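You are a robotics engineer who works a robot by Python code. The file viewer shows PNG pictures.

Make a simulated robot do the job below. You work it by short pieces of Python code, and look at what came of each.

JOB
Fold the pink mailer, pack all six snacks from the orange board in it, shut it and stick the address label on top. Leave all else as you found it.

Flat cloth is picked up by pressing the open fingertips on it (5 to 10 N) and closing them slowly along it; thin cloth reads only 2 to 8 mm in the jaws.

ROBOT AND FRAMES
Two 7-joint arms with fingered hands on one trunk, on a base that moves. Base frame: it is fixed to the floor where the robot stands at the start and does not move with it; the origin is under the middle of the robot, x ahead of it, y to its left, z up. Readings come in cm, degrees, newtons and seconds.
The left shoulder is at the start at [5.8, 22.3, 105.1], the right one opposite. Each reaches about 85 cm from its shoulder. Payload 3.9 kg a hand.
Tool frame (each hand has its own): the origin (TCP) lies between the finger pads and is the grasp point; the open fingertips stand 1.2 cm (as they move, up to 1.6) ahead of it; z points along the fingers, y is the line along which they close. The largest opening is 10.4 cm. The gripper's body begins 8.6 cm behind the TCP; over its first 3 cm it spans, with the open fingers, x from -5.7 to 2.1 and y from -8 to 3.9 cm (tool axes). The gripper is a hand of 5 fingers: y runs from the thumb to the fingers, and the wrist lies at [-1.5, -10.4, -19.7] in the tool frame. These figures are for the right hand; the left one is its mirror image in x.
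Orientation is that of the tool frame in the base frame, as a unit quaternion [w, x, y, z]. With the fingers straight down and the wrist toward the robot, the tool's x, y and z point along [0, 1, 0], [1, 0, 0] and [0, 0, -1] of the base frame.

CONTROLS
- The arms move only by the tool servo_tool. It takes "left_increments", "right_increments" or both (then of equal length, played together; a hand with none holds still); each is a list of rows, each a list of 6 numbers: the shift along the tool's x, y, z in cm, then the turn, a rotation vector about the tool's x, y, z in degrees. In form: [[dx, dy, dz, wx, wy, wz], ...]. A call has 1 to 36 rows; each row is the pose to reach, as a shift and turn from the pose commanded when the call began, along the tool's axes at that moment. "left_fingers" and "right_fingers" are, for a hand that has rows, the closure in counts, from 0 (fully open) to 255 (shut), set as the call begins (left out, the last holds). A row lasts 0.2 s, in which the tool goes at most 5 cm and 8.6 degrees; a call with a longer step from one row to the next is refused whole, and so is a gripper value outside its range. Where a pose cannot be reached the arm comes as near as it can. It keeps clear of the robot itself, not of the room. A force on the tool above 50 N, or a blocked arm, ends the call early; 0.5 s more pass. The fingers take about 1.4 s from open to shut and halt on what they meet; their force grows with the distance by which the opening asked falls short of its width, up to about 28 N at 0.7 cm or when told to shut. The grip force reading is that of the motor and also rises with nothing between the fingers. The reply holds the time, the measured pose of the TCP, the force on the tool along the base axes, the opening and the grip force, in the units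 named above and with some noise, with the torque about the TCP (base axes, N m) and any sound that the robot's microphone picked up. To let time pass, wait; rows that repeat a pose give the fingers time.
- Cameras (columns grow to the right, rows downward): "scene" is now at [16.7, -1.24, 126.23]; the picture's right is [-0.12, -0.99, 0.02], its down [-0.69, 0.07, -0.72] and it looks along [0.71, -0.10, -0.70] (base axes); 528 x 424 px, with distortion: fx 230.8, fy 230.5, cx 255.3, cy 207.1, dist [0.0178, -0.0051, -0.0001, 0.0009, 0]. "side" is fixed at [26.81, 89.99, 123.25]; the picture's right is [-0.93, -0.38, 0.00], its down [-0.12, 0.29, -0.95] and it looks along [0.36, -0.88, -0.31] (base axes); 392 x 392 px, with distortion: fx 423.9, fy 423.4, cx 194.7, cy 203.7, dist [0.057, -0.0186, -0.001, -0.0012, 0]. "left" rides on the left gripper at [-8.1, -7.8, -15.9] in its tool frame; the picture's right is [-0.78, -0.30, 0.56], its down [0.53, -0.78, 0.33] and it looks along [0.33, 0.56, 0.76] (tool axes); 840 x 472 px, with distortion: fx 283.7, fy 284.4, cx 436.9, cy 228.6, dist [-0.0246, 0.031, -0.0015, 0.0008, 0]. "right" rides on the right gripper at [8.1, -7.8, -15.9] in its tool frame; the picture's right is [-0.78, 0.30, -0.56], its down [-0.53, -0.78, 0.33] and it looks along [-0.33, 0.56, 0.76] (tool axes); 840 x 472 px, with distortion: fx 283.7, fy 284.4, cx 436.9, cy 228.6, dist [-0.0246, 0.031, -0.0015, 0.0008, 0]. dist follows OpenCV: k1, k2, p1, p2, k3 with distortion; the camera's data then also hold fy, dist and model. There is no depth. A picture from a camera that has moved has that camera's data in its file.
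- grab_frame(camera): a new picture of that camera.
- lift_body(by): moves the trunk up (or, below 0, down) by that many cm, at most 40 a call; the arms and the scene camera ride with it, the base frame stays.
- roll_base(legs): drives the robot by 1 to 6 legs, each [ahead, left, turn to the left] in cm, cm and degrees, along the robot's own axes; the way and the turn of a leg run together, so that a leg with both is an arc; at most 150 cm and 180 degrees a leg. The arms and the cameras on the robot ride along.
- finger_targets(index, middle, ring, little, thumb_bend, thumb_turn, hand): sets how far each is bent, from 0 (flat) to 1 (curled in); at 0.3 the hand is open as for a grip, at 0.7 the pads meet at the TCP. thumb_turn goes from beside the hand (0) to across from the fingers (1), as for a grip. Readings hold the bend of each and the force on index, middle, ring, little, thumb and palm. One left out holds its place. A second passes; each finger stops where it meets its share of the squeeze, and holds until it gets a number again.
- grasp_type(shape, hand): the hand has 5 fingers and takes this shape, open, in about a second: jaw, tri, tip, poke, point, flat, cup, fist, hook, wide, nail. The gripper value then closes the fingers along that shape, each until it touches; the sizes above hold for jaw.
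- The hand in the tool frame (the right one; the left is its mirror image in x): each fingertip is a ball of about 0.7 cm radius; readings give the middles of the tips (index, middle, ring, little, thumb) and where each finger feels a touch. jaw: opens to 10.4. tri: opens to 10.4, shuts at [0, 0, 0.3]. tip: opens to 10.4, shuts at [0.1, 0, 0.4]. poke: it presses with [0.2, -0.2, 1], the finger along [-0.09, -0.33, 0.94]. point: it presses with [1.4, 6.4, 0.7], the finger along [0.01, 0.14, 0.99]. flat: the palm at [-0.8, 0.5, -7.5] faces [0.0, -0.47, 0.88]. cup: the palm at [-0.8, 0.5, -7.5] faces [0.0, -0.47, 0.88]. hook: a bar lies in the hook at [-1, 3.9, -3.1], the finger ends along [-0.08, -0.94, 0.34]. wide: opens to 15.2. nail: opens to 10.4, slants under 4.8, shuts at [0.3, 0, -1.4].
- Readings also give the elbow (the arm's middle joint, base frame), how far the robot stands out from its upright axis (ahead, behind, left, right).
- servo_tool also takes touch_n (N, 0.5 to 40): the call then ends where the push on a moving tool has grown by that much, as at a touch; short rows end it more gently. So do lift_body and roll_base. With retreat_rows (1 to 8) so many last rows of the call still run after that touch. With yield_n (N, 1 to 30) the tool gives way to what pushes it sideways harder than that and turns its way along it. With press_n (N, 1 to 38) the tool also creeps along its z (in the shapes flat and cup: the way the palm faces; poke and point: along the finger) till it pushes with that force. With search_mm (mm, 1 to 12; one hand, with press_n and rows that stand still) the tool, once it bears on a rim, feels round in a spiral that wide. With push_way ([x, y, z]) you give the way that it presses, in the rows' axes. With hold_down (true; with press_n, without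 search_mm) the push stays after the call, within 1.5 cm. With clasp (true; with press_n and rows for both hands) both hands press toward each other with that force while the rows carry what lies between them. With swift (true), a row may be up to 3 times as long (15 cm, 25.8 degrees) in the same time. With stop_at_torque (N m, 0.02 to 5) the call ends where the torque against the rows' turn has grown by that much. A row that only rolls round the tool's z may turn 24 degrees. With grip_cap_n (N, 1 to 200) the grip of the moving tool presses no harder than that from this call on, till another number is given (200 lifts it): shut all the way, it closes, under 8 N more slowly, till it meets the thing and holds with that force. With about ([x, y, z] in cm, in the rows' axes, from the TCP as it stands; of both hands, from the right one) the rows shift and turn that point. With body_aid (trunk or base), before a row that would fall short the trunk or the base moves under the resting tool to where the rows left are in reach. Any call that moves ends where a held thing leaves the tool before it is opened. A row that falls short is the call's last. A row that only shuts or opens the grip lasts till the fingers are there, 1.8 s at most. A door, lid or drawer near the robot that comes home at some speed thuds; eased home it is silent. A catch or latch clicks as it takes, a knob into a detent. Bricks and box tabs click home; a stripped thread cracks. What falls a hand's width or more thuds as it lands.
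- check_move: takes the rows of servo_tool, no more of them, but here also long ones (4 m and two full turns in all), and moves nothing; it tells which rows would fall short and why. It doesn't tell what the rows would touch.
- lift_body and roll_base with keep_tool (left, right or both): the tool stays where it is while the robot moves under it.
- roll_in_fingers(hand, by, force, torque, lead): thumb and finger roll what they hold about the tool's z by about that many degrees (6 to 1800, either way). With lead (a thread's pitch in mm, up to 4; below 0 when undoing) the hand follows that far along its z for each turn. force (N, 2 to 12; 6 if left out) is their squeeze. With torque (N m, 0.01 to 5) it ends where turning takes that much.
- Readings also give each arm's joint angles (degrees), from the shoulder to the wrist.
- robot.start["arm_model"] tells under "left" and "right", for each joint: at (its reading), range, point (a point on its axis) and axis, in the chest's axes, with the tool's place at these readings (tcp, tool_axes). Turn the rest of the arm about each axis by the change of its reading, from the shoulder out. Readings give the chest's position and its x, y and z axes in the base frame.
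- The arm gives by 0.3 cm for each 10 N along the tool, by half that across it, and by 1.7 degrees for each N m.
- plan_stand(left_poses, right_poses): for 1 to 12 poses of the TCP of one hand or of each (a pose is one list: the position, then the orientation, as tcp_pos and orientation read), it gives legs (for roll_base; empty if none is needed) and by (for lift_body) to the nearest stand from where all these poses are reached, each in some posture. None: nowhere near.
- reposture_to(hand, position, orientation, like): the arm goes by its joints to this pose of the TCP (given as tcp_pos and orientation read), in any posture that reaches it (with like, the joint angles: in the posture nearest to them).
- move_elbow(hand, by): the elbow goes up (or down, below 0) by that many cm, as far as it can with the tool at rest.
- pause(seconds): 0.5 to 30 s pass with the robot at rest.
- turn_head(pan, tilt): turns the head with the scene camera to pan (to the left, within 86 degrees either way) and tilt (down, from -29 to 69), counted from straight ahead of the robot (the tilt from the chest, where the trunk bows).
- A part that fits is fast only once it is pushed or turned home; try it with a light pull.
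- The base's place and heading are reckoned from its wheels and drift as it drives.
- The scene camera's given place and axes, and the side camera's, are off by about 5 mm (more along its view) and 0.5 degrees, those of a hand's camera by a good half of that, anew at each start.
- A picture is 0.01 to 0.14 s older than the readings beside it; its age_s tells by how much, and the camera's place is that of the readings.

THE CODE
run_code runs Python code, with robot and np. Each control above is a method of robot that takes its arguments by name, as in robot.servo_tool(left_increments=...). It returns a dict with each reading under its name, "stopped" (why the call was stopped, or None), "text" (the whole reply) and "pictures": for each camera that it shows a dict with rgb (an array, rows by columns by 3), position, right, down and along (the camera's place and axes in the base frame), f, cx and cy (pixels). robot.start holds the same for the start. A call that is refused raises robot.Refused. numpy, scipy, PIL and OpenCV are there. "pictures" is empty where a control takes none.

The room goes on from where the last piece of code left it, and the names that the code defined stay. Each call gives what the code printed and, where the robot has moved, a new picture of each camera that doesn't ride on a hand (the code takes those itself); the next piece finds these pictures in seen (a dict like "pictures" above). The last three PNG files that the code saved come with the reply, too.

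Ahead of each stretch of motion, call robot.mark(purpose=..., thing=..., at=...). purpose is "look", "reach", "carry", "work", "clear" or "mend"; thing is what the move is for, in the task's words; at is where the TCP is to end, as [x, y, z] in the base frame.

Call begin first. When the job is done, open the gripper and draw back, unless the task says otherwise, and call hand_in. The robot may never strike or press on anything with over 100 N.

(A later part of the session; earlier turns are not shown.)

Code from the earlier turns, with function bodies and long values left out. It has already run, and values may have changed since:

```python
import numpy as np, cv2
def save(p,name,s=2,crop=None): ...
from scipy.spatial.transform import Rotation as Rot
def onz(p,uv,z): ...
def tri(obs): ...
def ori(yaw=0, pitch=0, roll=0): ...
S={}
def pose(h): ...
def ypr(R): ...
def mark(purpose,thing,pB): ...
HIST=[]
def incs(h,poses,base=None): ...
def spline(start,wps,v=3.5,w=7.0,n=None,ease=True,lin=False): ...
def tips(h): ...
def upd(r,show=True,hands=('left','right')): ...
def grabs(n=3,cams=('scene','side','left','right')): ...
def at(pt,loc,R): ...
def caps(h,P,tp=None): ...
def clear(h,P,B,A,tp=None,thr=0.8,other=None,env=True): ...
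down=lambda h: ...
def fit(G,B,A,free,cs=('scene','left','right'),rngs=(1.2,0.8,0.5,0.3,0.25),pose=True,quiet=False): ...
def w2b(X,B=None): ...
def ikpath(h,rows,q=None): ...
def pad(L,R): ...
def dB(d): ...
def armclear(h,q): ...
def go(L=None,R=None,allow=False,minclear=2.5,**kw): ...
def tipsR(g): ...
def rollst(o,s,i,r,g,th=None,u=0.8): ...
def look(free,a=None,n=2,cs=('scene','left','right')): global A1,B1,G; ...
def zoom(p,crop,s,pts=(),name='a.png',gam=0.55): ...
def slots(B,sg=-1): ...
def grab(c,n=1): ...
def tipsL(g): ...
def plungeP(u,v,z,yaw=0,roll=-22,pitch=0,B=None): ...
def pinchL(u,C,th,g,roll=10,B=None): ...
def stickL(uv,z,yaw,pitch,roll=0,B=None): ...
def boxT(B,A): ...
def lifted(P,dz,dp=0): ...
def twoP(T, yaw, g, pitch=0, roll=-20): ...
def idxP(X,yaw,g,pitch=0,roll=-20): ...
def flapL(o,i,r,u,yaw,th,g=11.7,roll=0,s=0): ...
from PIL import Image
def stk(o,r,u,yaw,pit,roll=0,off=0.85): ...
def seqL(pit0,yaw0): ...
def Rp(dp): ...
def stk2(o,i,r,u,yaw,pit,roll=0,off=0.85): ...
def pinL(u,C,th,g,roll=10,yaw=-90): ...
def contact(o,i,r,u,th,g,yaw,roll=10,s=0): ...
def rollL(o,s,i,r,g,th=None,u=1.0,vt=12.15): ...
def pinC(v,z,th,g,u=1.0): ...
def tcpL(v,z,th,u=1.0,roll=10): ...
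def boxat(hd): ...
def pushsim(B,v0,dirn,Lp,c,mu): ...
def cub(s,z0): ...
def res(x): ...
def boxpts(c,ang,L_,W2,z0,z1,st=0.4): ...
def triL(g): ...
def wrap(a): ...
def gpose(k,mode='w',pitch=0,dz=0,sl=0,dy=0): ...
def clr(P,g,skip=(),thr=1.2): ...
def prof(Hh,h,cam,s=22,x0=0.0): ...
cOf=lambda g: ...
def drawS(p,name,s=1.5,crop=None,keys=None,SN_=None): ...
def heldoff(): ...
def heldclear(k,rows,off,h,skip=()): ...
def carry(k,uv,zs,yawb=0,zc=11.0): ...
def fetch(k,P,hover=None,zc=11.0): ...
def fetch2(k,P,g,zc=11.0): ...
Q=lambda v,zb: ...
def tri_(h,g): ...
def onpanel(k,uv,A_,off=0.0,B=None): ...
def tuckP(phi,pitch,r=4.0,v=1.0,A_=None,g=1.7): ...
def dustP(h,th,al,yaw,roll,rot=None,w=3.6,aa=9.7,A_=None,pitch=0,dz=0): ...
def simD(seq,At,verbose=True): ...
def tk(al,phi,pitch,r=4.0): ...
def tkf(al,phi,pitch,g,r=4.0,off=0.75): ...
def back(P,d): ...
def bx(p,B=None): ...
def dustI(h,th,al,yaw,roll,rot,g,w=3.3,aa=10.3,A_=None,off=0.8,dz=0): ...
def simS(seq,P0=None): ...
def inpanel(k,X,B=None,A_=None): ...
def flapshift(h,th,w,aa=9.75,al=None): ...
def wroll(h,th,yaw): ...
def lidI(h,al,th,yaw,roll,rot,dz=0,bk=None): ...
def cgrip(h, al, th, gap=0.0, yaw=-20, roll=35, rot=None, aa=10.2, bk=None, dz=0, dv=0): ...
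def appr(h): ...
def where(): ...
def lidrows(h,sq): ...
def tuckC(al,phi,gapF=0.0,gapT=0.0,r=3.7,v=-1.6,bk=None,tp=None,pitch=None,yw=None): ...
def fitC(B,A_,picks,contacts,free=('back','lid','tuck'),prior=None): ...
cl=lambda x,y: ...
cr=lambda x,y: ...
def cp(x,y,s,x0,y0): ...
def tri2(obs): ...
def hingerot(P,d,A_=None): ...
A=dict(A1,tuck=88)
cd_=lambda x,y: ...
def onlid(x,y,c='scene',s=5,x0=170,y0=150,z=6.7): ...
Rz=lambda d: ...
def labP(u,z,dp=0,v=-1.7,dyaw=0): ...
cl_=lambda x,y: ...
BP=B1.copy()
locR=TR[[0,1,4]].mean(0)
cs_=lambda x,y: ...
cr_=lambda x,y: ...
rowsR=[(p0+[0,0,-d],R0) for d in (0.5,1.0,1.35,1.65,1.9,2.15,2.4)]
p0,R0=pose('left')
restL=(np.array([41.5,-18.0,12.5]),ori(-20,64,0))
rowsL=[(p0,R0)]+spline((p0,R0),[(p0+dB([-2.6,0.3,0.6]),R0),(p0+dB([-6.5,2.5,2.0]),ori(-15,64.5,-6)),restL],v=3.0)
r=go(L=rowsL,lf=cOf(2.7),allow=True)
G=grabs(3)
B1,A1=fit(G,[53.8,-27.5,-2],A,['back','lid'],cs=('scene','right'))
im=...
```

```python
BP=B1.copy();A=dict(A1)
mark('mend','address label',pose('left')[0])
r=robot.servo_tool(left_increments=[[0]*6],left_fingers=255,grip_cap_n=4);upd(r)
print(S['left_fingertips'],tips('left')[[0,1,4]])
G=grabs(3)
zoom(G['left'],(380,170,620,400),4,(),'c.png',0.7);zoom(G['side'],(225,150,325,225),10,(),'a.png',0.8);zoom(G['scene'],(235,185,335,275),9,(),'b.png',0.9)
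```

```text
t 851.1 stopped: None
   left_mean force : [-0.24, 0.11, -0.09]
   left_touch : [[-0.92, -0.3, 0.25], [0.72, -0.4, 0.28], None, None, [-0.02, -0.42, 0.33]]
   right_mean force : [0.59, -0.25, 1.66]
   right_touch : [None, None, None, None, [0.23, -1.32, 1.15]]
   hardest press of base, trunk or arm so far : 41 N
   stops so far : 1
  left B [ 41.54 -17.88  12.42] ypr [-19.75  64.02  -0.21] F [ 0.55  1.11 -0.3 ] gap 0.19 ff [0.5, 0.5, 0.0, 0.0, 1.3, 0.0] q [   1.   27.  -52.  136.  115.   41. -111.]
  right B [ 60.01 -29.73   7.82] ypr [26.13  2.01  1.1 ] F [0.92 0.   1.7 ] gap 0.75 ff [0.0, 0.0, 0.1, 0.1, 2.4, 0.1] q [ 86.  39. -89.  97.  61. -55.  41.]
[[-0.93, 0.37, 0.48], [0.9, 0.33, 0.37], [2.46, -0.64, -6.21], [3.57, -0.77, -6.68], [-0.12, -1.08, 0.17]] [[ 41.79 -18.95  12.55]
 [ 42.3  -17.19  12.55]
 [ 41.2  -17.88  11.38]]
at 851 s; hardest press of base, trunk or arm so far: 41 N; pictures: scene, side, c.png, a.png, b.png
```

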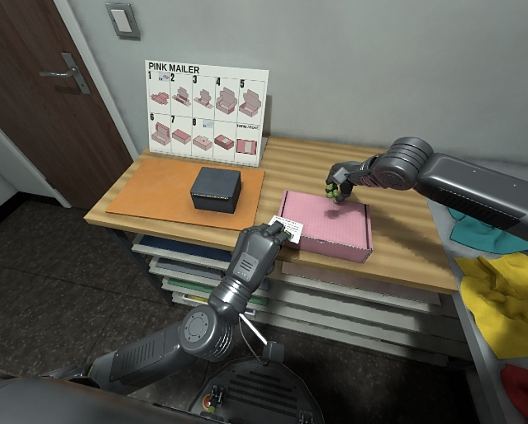

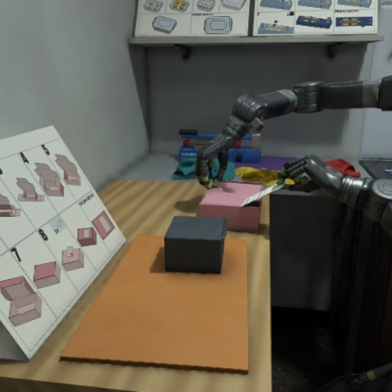

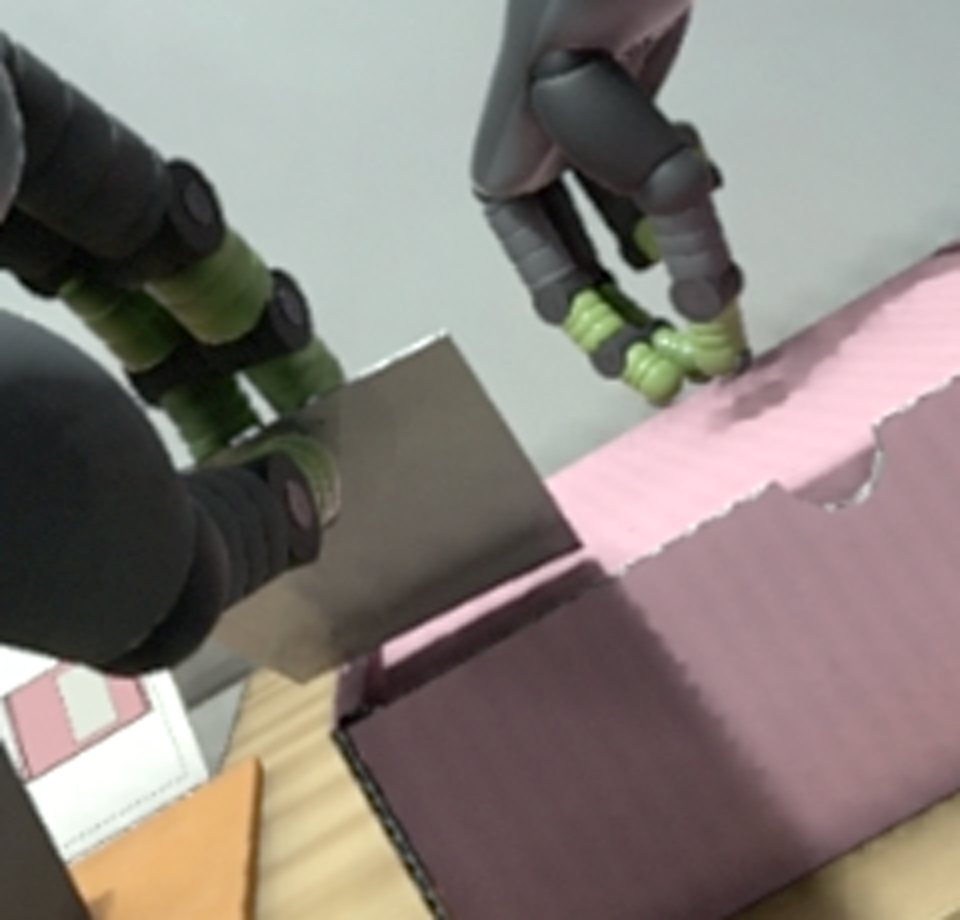

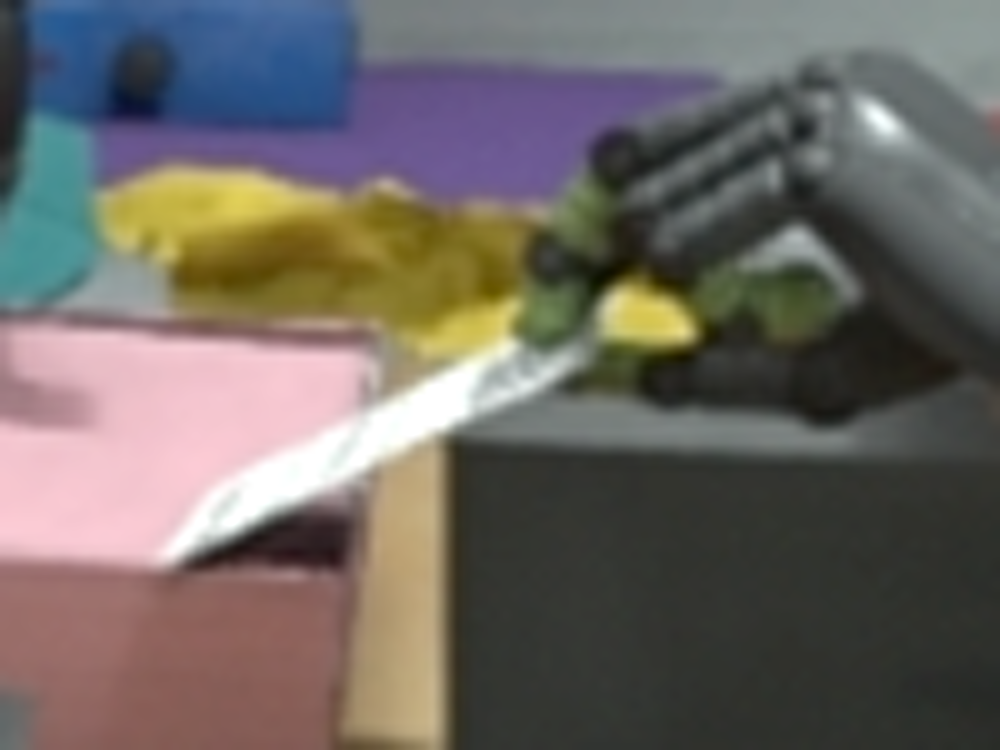

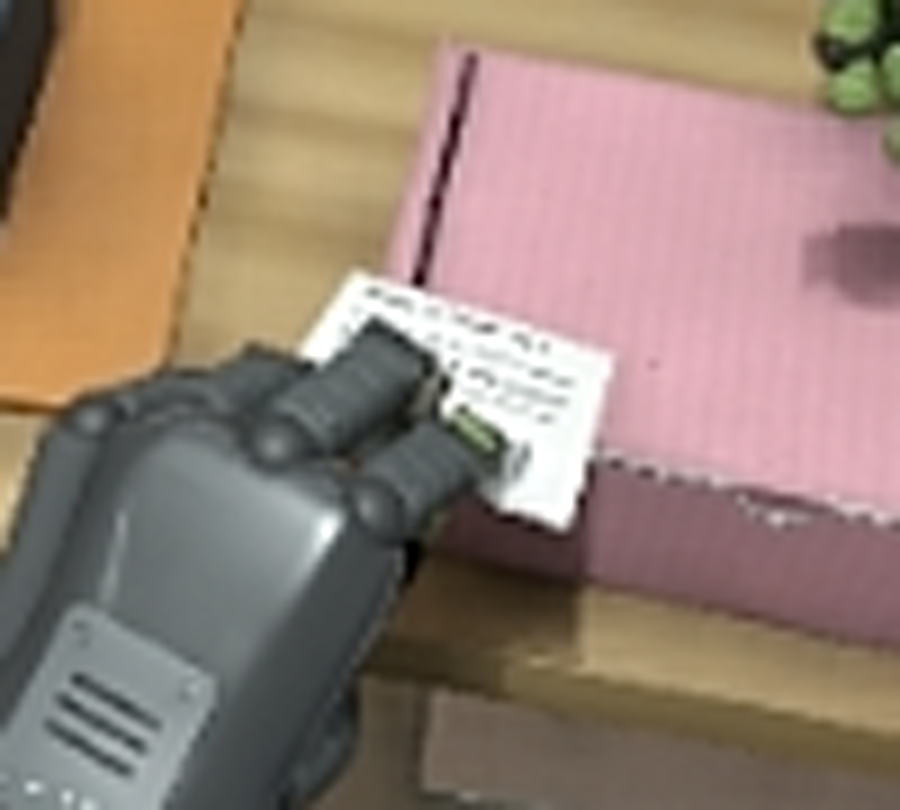

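```python
p0,R0=pose('left');over=labP(-3.75,12.3,0,dyaw=2)
rowsL=spline(pose('left'),[(p0+[0.2,-0.2,2.0],ori(-19.5,76,-1)),(p0+[3.2,-4.5,2.6],ori(-18.5,85,-2.5)),(over[0]+[-0.8,1.6,1.0],over[1]),over],v=3.0)
p0,R0=pose('right');hov=at(bx([3.8,-9.2,10.6]),locR,ori(55,-4,4))
rowsR=spline(pose('right'),[(p0+[-0.2,-0.6,2.0],ori(30,1,1)),hov],n=6)
for PL,PR in zip(*pad(rowsL,rowsR)): print(w2b(PL[0]).round(1),w2b(PR[0]).round(1),{k_:v_ for k_,v_ in clear('left',PL,BP,A,thr=1.0,other=caps('right',PR)).items() if 'label' not in k_})
print([np.round(x[0]) for x in ikpath('right',rowsR)][-1])
mark('mend','address label',over[0])
r=go(L=rowsL,R=rowsR,allow=True);print(over[0]-pose('left')[0])
G=grabs(3);B1,A1=fit(G,BP,A,[],cs=('scene','right'));zoom(G['scene'],(265,165,395,275),7,(),'b.png',0.9);save(G['right'],'a.png',s=1.5);zoom(G['left'],(380,170,620,400),4,(),'c.png',0.7)
```

```text
[-12.5   9.2  13.1] [ 6.3 -2.4  9.3] {}
[-12.4   9.   14.2] [ 5.9 -3.5 10.2] {}
[-11.4   7.8  14.8] [ 5.4 -4.8 10.6] {}
[-9.7  5.5 15. ] [ 4.8 -6.5 10.9] {}
[-7.9  3.3 14.9] [ 4.1 -8.4 11. ] {}
[-6.1  1.3 14.2] [ 3.7 -9.4 11. ] {}
[-4.6 -0.9 13.2] [ 3.7 -9.4 11. ] {}
[-4.  -1.9 12.5] [ 3.7 -9.4 11. ] {}
[ 87.  47. -84.  89.  99. -61. -15.]
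t 854.0 stopped: None
   left_touch : [[-0.89, -0.17, 0.26], [0.79, -0.37, 0.34], None, None, [-0.05, -0.41, 0.31]]
   hardest press of base, trunk or arm so far : 41 N
   stops so far : 1
  left B [ 49.55 -29.28  12.54] ypr [-18.07  85.44  -2.86] F [-0.74  0.37 -0.2 ] gap 0.01 ff [1.6, 1.7, 0.1, 0.1, 2.6, 0.0] q [ 15.   5. -58.  98.  67.  45. -67.]
  right B [ 57.26 -37.    11.09] ypr [54.77 -3.85  4.02] F [0.36 0.23 0.1 ] gap 0.47 ff [0.0, 0.1, 0.0, 0.1, 0.0, 0.0] q [ 87.  47. -82.  89.  98. -62. -14.]
  elbow left [14.63  3.66  0.48] (8.7, 'bench')
  elbow right [ 30.5  -64.71  29.83] (16.4, 'shelf')
[ 0.06  0.01 -0.08]
fit [ 53.55 -27.49  -2.69] {} [('scene', 273, 277, 0.96), ('right', 223, 223, 0.98)] med 0.28
at 854 s; hardest press of base, trunk or arm so far: 41 N; pictures: scene, side, b.png, a.png, c.png
```

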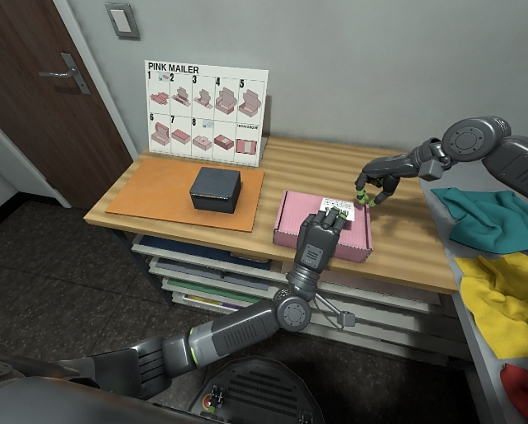

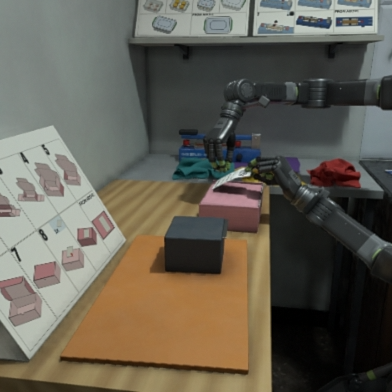

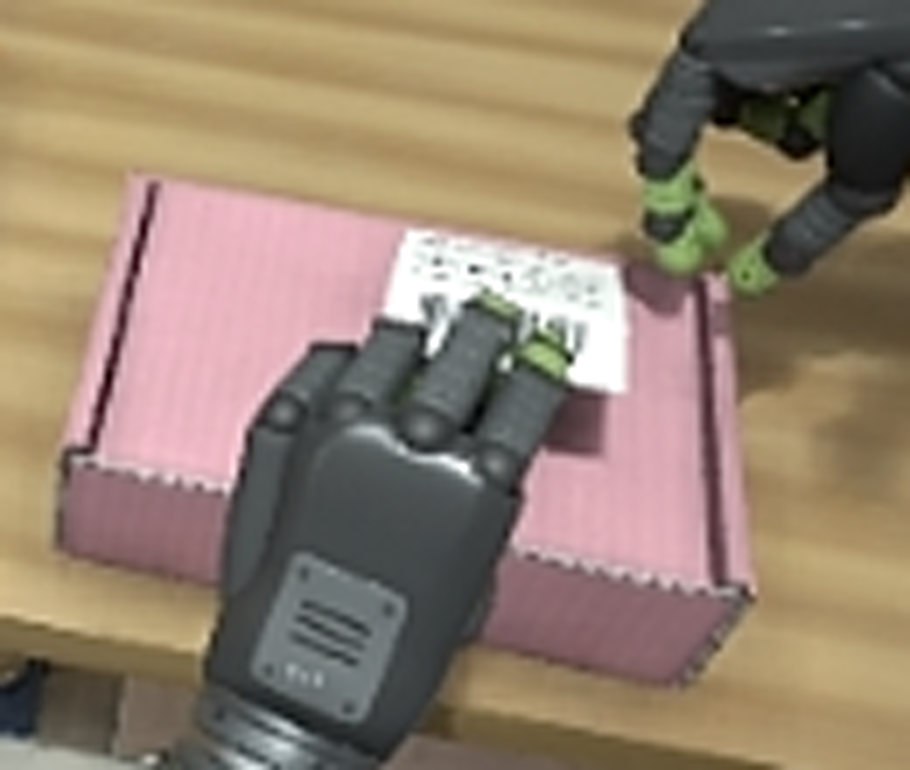

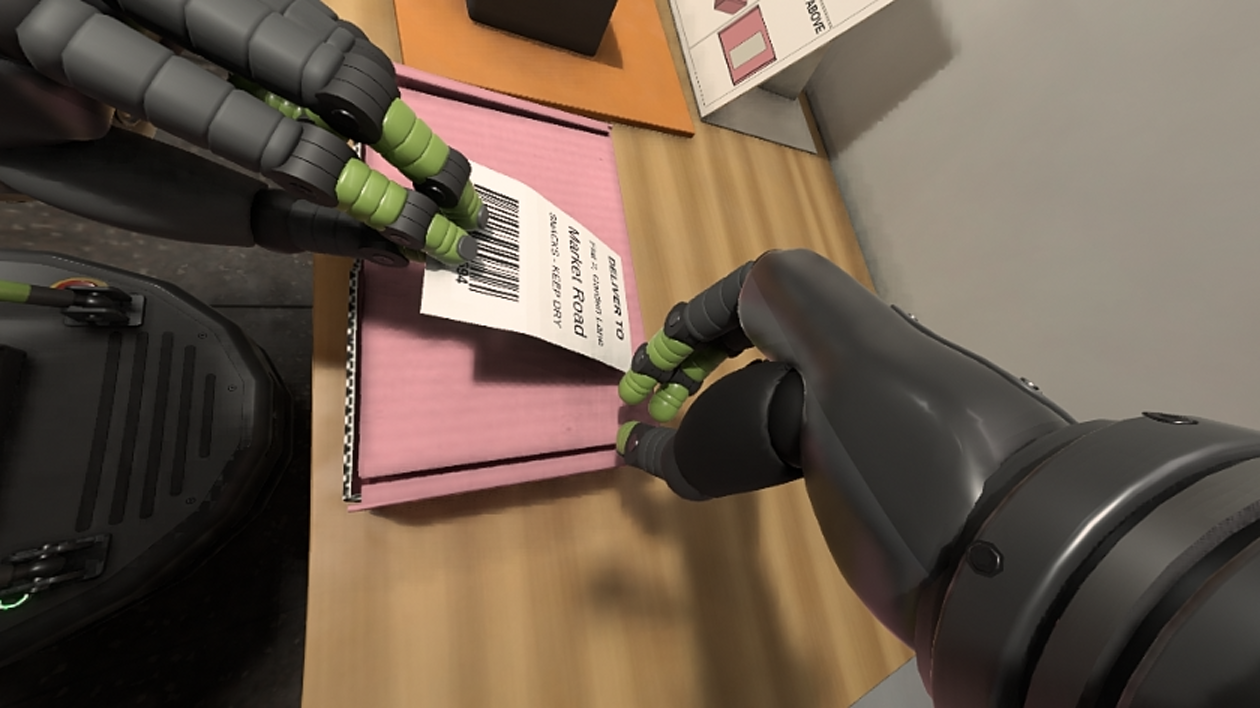

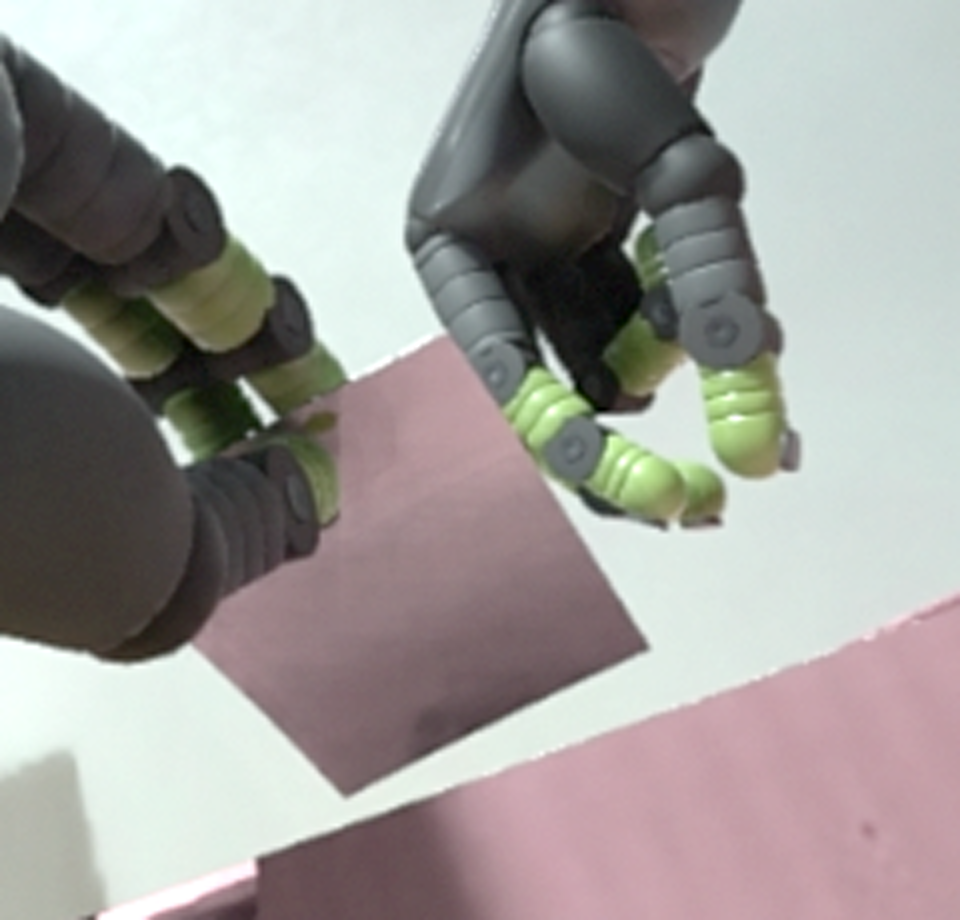

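```python
BP=B1.copy()
cs_=lambda x,y:(G['scene'],cp(x,y,7,265,165));cl_=lambda x,y:(G['left'],cp(x,y,4,380,170));cr_=lambda x,y:(G['right'],cp(x,y,1.5,0,0))
C={}
for nm,o in (('FL',[cs_(406,227),cl_(345,798),cr_(618,255)]),('FR',[cs_(621,266),cl_(651,648),cr_(632,372)]),('NR',[cs_(626,393),cl_(447,335),cr_(420,313)])):
    X,e=tri(o);X2,e2=tri([o[0],o[2]]);C[nm]=w2b(X);print(nm,w2b(X),e,w2b(X2),e2)
for nm,x,z in (('lid back left',(610,133),6.78),('lid back mid',(630,240),6.78),('lid front right',(361,478),6.55),('lid front mid',(361,330),6.55)): print(nm,w2b(onz(*cr_(*x),z)[0]))
print(w2b(tips('left'))[[0,1,4]],S['left_fingertips'])
print('yaw side',np.degrees(np.arctan2(*(C['FR']-C['NR'])[[1,0]])),'yaw far edge',np.degrees(np.arctan2(*(C['FL']-C['FR'])[[1,0]]))-90)
```

```text
FL [5.89 0.73 7.26] [1.0, 1.7, 2.1] [5.62 0.62 7.7 ] [0.6, 1.8]
FR [ 5.26 -6.83  7.99] [1.4, 2.3, 2.7] [ 4.68 -6.87  8.85] [0.0, 0.1]
NR [-4.76 -5.61 12.63] [1.0, 2.9, 2.8] [-4.88 -5.71 12.94] [0.1, 0.5]
lid back left [ 6.69 10.5   6.78]
lid back mid [6.96 2.24 6.78]
lid front right [ -6.8  -10.28   6.55]
lid front mid [-6.99 -4.06  6.55]
[[-3.72 -2.88 12.83]
 [-3.27 -1.2  12.63]
 [-3.76 -2.1  11.52]] [[-0.83, 0.28, 0.4], [0.91, 0.17, 0.4], [2.46, -0.64, -6.21], [3.79, -0.57, -6.86], [-0.03, -1.01, 0.26]]
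yaw side -6.951693004219187 yaw far edge -4.7734018352852985
at 854 s; hardest press of base, trunk or arm so far: 41 N; pictures: none, as the robot has not moved
```

```python
p0,R0=pose('left');Pn=(tips('left')[[0,1]].mean(0)+tips('left')[4])/2;locP=R0.T@(Pn-p0);Rn=Rz(-BP[2])@R0
def labP(u,z,dp=0,v=-1.95,k=1.0):
    R=Rz(BP[2])@Rot.from_euler('y',dp,degrees=True).as_matrix()@Rot.from_euler('x',3.0*k,degrees=True).as_matrix()@Rz(5.5*k)@Rn
    return at(bx([u,v,z]),locP,R)
lay=[labP(-3.5,12.05,0,k=0.5),labP(-3.4,11.6,0),labP(-3.5,10.9,3),labP(-3.8,10.2,11),labP(-4.1,9.6,19),labP(-4.3,9.15,25),labP(-4.35,9.0,28)]
TR=np.array(S['right_fingertips']);locF=TR[[0,1]].mean(0);RP=ori(BP[2]+72,-6,0)
hovR=at(bx([4.2,-1.7,8.7]),locF,RP)
rowsR=[pose('right')]*3+spline(pose('right'),[(hovR[0]+[0,-2.0,1.0],ori(BP[2]+67,-5,1)),hovR],n=5)
for PL,PR in zip(*pad(lay,rowsR)): print(w2b(PL[0]).round(1),ypr(PL[1]).round(),w2b(PR[0]).round(1),{k_:v_ for k_,v_ in clear('left',PL,BP,A,thr=1.0,other=caps('right',PR)).items() if 'label' not in k_})
for u in (1.0,0.2,-0.5):
    PR=at(bx([u,-1.7,7.3]),locF,RP);print(u,w2b(PR[0]+TR@PR[1].T)[[0,1,4]].round(1).tolist(),{k_:v_ for k_,v_ in clear('left',lay[-1],BP,A,tp=triL(2.6),thr=1.0,other=caps('right',PR)).items() if 'label' not in k_})
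print([np.round(x[0]) for x in ikpath('right',rowsR+[PR])][-1],[np.round(x[0]) for x in ikpath('left',lay)][-1])
```

```text
[-3.8 -1.9 12.5] [-15.  85.  -1.] [ 4.1 -9.3 11.1] {}
[-3.7 -1.9 12. ] [-13.  85.   0.] [ 4.1 -9.3 11.1] {}
[-3.8 -1.9 11.3] [-13.  82.  -0.] [ 4.1 -9.3 11.1] {'lid:thumb1': 0.69, 'tuck:thumb1': 0.75, 'front:thumb1': 0.79}
[-4.  -1.9 10.7] [-12.  74.  -2.] [ 4.1 -8.4 11. ] {'lid:thumb1': 0.94, 'tuck:thumb1': 0.96, 'front:thumb1': 1.0}
[-4.2 -1.9 10.1] [-12.  66.  -3.] [ 4.1 -6.5 10.7] {}
[-4.4 -1.9  9.7] [-12.  60.  -4.] [ 4.  -4.8 10.3] {'lid:thumb2': 0.99}
[-4.4 -1.9  9.5] [-11.  57.  -5.] [ 3.9 -3.3  9.7] {'lid:thumb2': 0.87}
[-4.4 -1.9  9.5] [-11.  57.  -5.] [ 3.9 -2.6  9.2] {'lid:thumb2': 0.87}
1.0 [[0.2, -1.5, 7.3], [1.8, -1.9, 7.3], [0.4, -3.6, 7.6]] {'lid:thumb2': 0.57, 'tuck:thumb2': 0.98}
0.2 [[-0.6, -1.5, 7.3], [1.0, -1.9, 7.3], [-0.4, -3.6, 7.6]] {'lid:thumb2': 0.57, 'tuck:thumb2': 0.98, 'H:thumb2:index2': 1.57, 'H:thumb1:index2': 1.6, 'H:index2:middle2': 1.84}
-0.5 [[-1.3, -1.5, 7.3], [0.3, -1.9, 7.3], [-1.1, -3.6, 7.6]] {'lid:thumb2': 0.57, 'tuck:thumb2': 0.98, 'H:thumb2:index2': 1.0, 'H:thumb1:index2': 1.14, 'H:index2:middle2': 1.25, 'H:index1:middle2': 1.67, 'H:palm:middle1': 1.8}
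[ 84.  41. -85.  97.  92. -61. -16.] [   1.   -9.  -45.  111.  113.   36. -125.]
at 854 s; hardest press of base, trunk or arm so far: 41 N; pictures: none, as the robot has not moved
```

```python
mark('mend','address label',lay[-1][0])
r=go(L=lay,R=rowsR,allow=True);print(lay[-1][0]-pose('left')[0],r.get('heard'))
G=grabs(3);zoom(G['scene'],(265,165,395,275),7,(),'b.png',0.9);save(G['right'],'a.png',s=2,crop=(100,30,650,420));zoom(G['side'],(185,150,285,235),9,(),'c.png',0.8)
```

```text
t 856.0 stopped: None
   left_touch : [[-0.92, -0.37, 0.3], [0.75, -0.4, 0.35], None, None, [0.02, -0.46, 0.3]]
   hardest press of base, trunk or arm so far : 41 N
   stops so far : 1
  left B [ 49.02 -29.29   9.43] ypr [-11.38  57.48  -4.28] F [ 0.65  0.16 -0.7 ] gap 0.01 ff [1.4, 1.7, 0.0, 0.1, 3.1, 0.0] q [   7.   -3.  -52.  111.  113.   45. -119.]
  right B [ 57.2  -30.32   9.09] ypr [69.4 -6.2 -0.1] F [-0.53 -1.01 -0.6 ] gap 0.47 ff [0.0, 0.0, 0.0, 0.0, 0.0, 0.0] q [ 87.  36. -85.  85.  97. -62. -24.]
  elbow left [10.2  -1.11  0.04] (14.6, 'bench')
  elbow right [ 34.14 -59.87  29.3 ] (19.9, 'grey')
[0.04 0.1  0.08] None
at 856 s; hardest press of base, trunk or arm so far: 41 N; pictures: scene, side, b.png, a.png, c.png
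```

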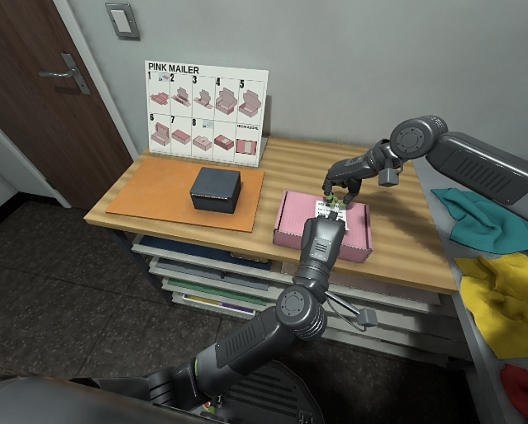

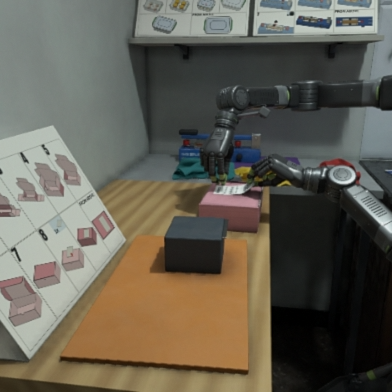

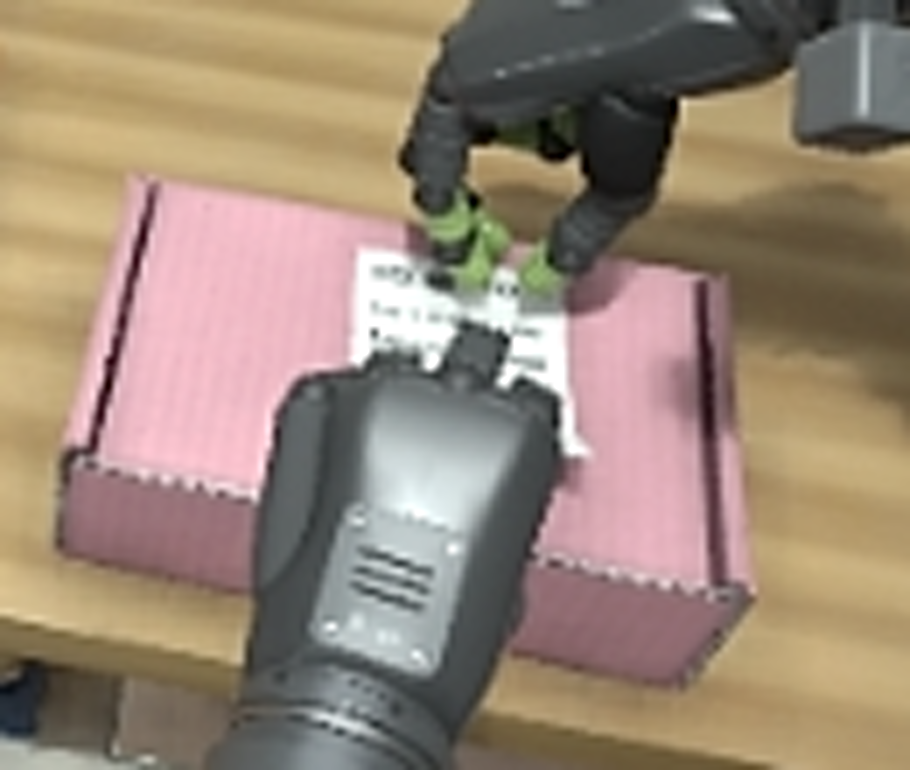

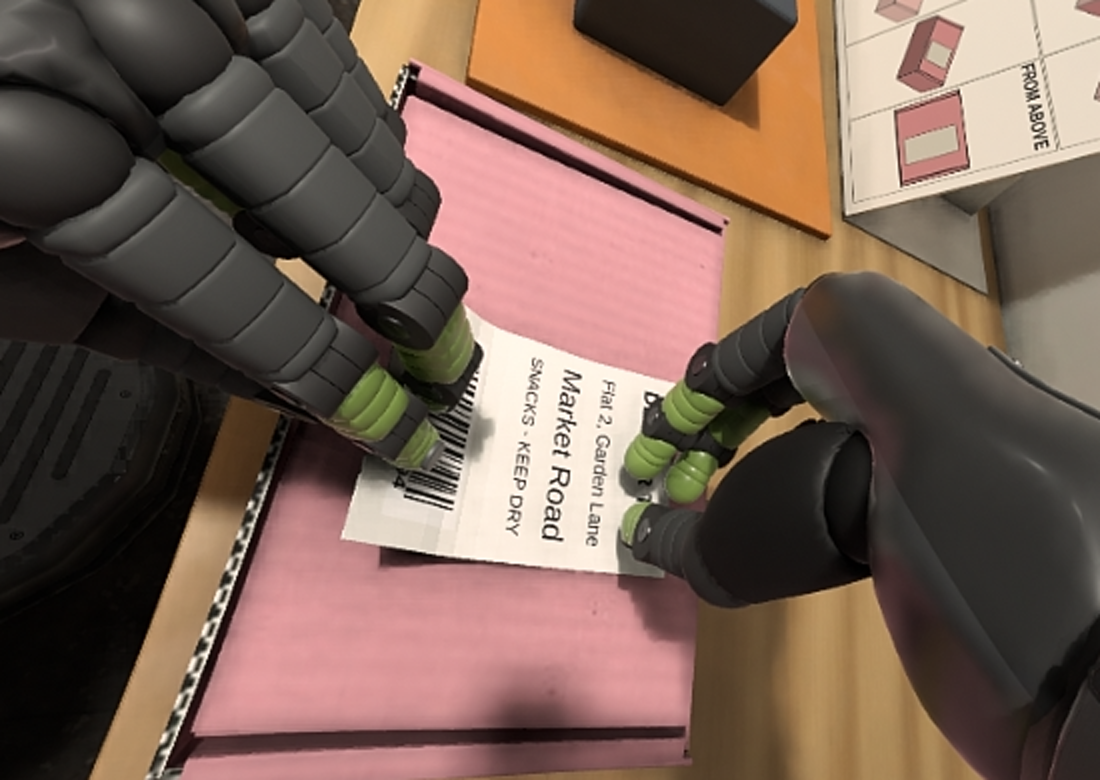

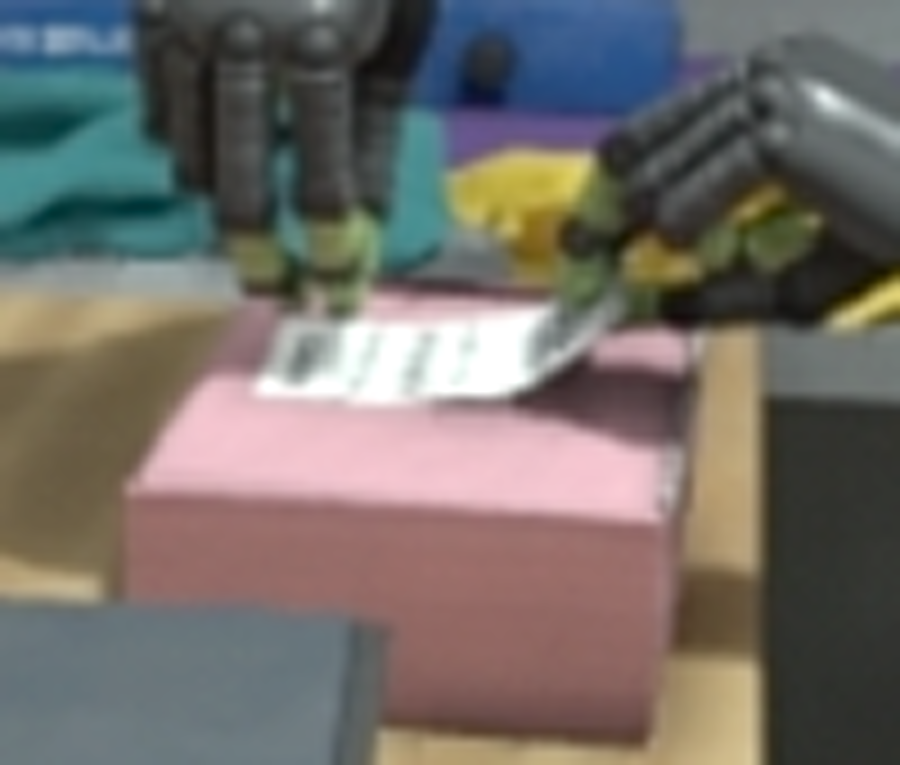

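```python
cs_=lambda x,y:(G['scene'],cp(x,y,7,265,165));cr_=lambda x,y:(G['right'],cp(x,y,2,100,30))
print('FR',w2b(onz(*cr_(662,577),6.75)[0]),'FL',w2b(onz(*cs_(359,247),6.75)[0]),'edgeR',w2b(onz(*cr_(520,567),6.7)[0]),'edgeL',w2b(onz(*cr_(580,358),6.7)[0]),'lid back',w2b(onz(*cr_(696,620),6.78)[0]),w2b(tips('right'))[[0,1,4]])
p0,R0=pose('right')
sq=[(-0.25,-0.5),(-0.4,-0.85),(-0.4,-0.9),(-0.4,-0.9),(-0.4,-0.9),(-0.6,-0.9)]+[(u,-0.9) for u in np.linspace(-1.0,-3.7,7)]+[(-3.8,-0.9)]
rowsR=[(p0+dB([u,0,z]),R0) for u,z in sq]
mark('work','address label',rowsR[-1][0]-[0,0,0.4])
r=go(R=rowsR,press_n=9,push_way=down('right'),hold_down=True,allow=True);print(w2b(tips('right'))[[0,1,4]],r.get('heard'));print([l for l in r['text'].split('\n') if 'press' in l or 'crept' in l or 'push' in l])
G=grabs(3);B1,A1=fit(G,BP,A,[],cs=('scene','right'));zoom(G['scene'],(265,165,395,275),7,(),'b.png',0.9);save(G['right'],'a.png',s=2,crop=(150,30,700,420));zoom(G['left'],(380,170,620,400),4,(),'c.png',0.7)
```

```text
FR [ 5.32 -5.31  6.75] FL [5.31 2.22 6.75] edgeR [ 0.04 -5.61  6.7 ] edgeL [0.83 2.02 6.7 ] lid back [ 6.95 -6.66  6.78] [[ 3.3  -1.53  8.56]
 [ 4.88 -1.99  8.57]
 [ 3.47 -3.7   8.87]]
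t 859.3 stopped: None
   left_touch : [[-0.93, -0.23, 0.17], [0.84, -0.36, 0.28], None, None, [0.0, -0.49, 0.41]]
   right_still pressing with : 9
   right_touch : [[0.69, 1.23, 1.15], [-1.25, 1.0, 1.21], None, None, None]
   hardest press of base, trunk or arm so far : 41 N
   stops so far : 1
  left B [ 49.04 -29.27   9.42] ypr [-11.38  57.48  -4.28] F [ 0.42  0.52 -1.6 ] gap 0.01 ff [1.7, 1.5, 0.1, 0.0, 3.5, 0.1] q [   7.   -3.  -52.  111.  113.   45. -119.]
  right B [ 53.6  -30.11   7.75] ypr [69.28 -5.63 -0.06] F [ 4.33 -0.34  8.1 ] gap 0.55 ff [7.8, 0.5, 0.1, 0.1, 0.1, 0.0] q [ 85.  41. -85.  95.  93. -60. -17.]
  elbow right [ 32.84 -62.    28.51] (19.1, 'grey')
[[-0.25 -1.47  7.28]
 [ 1.26 -1.87  7.26]
 [-0.14 -3.65  7.51]] None
['right_still pressing with: 9', 'hardest press of base, trunk or arm so far: 41 N']
fit [ 53.25 -27.35  -2.52] {} [('scene', 262, 266, 0.96), ('right', 183, 184, 0.95)] med 0.27
at 859 s; hardest press of base, trunk or arm so far: 41 N; pictures: scene, side, b.png, a.png, c.png
```

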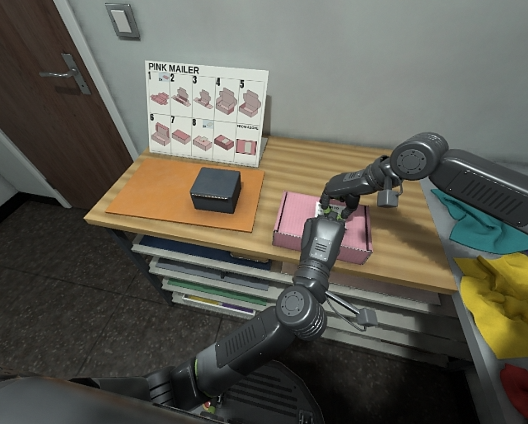

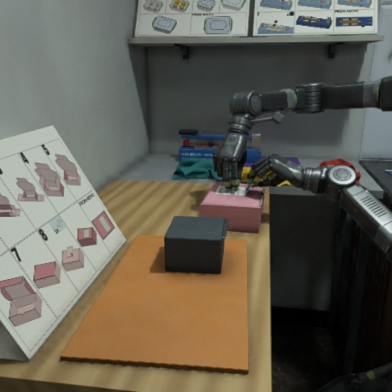

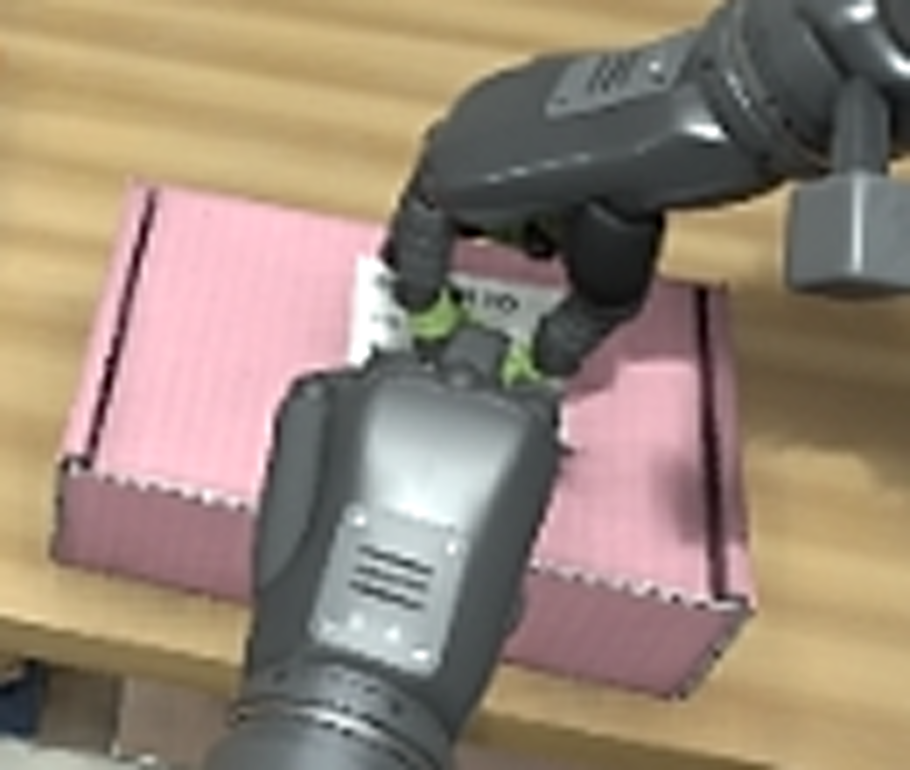

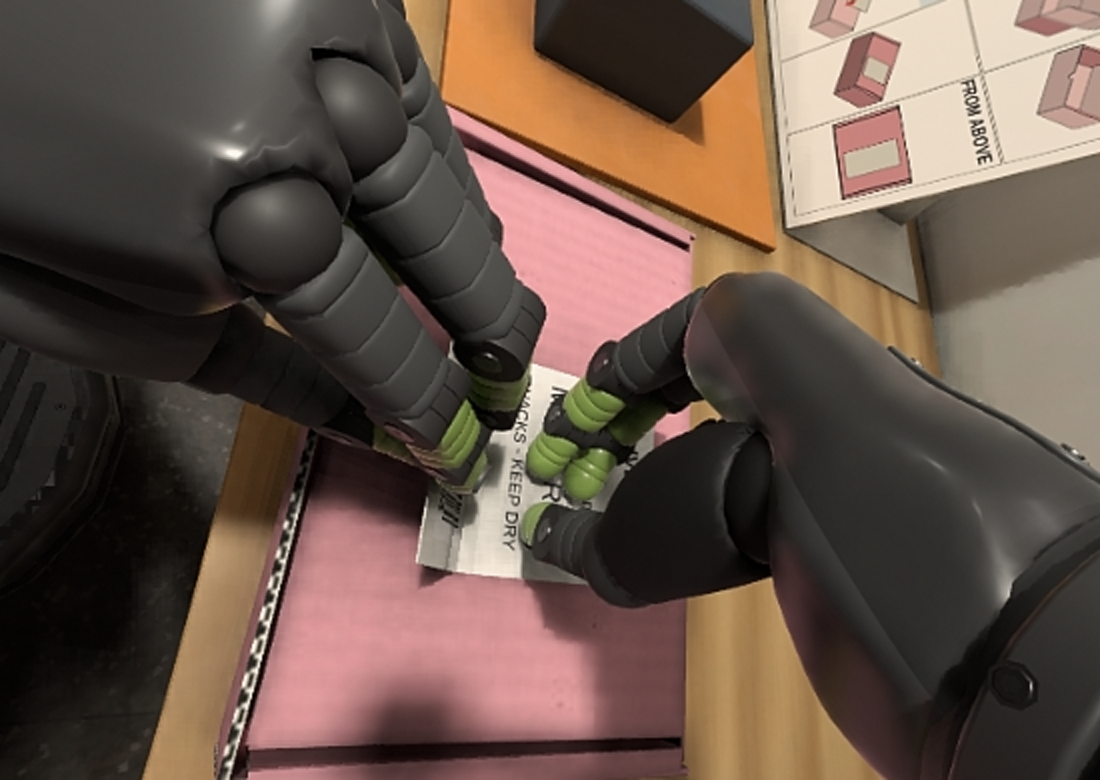

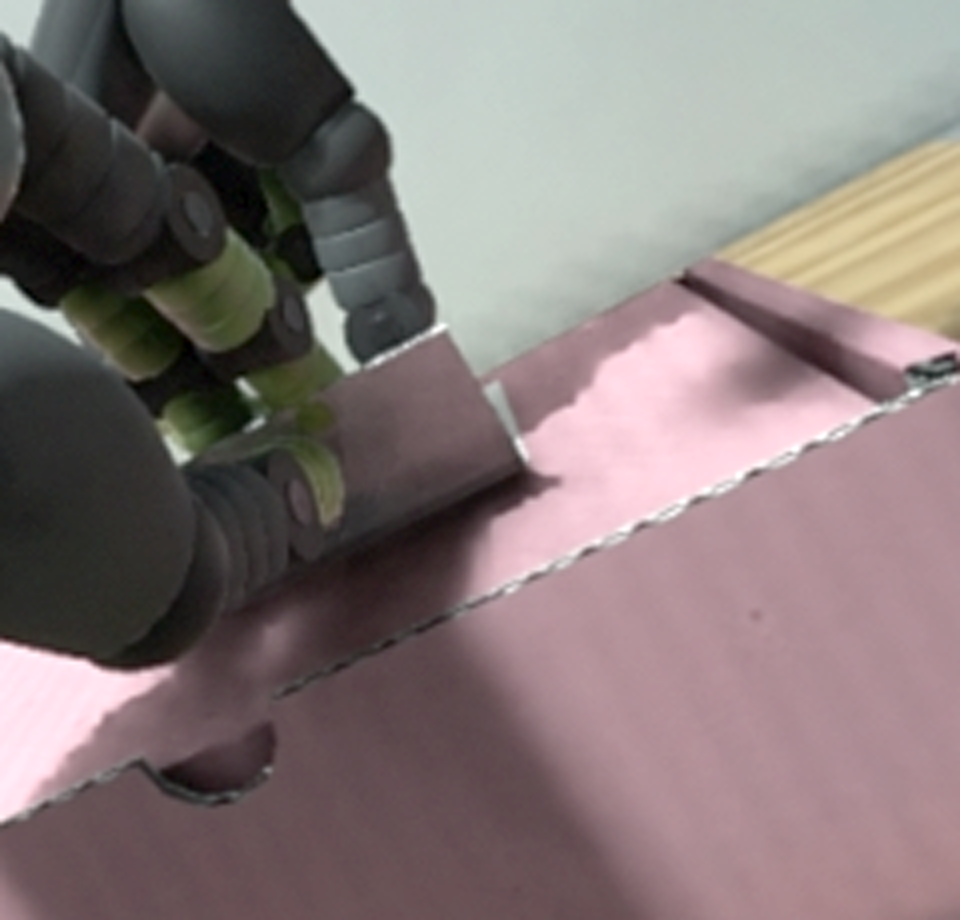

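```python
BP=B1.copy();p0,R0=pose('left')
rowsL=[(p0,R0)]+[(p0+dB([-d,0,0.04*d]),R0) for d in (0.4,0.9,1.4,1.9,2.4,2.9)]
mark('clear','address label',rowsL[-1][0])
r=go(L=rowsL,lf=cOf(2.7),touch_n=5,allow=True);print(r.get('heard'),w2b(tips('left'))[[0,1,4]],w2b(tips('right'))[[0,1,4]])
G=grabs(3);B1,A1=fit(G,BP,A,[],cs=('scene','right'));zoom(G['side'],(185,150,285,235),9,(),'b.png',0.8);save(G['right'],'a.png',s=2,crop=(150,30,700,420));zoom(G['left'],(380,170,620,400),4,(),'c.png',0.7)
```

```text
t 861.5 stopped: stopped in row 5 (left hand): the force on the tool changed by as much as was asked; the commanded pose now lies on the row's line, as far along as the tool got
   left_touch : [None, None, None, None, [0.24, -1.05, 0.44]]
   right_still pressing with : 9
   right_touch : [[0.5, 1.2, 1.16], [-1.31, 0.75, 1.08], None, None, None]
   hardest press of base, trunk or arm so far : 41 N
   stops so far : 1
  left B [ 48.25 -29.22   9.51] ypr [-11.35  57.59  -4.4 ] F [0.47 0.72 0.9 ] gap 1.66 ff [0.0, 0.1, 0.0, 0.0, 0.4, 0.0] q [   9.   -1.  -55.  112.  113.   49. -117.]
  right B [ 53.31 -30.16   7.74] ypr [69.51 -5.64  0.06] F [-0.51 -0.91 10.7 ] gap 0.51 ff [8.8, 1.1, 0.1, 0.0, 0.1, 0.0] q [ 85.  41. -85.  95.  93. -60. -17.]
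  elbow left [11.06  0.13 -0.48] (15.1, 'bench')
None [[-4.   -3.1  10.43]
 [-3.8  -1.3  10.34]
 [-5.68 -1.94  7.91]] [[-0.46 -1.61  7.3 ]
 [ 1.29 -2.21  7.2 ]
 [-0.12 -3.84  7.5 ]]
fit [ 52.87 -27.37  -3.57] {} [('scene', 253, 257, 0.95), ('right', 182, 184, 0.94)] med 0.26
at 862 s; hardest press of base, trunk or arm so far: 41 N; pictures: scene, side, b.png, a.png, c.png
```

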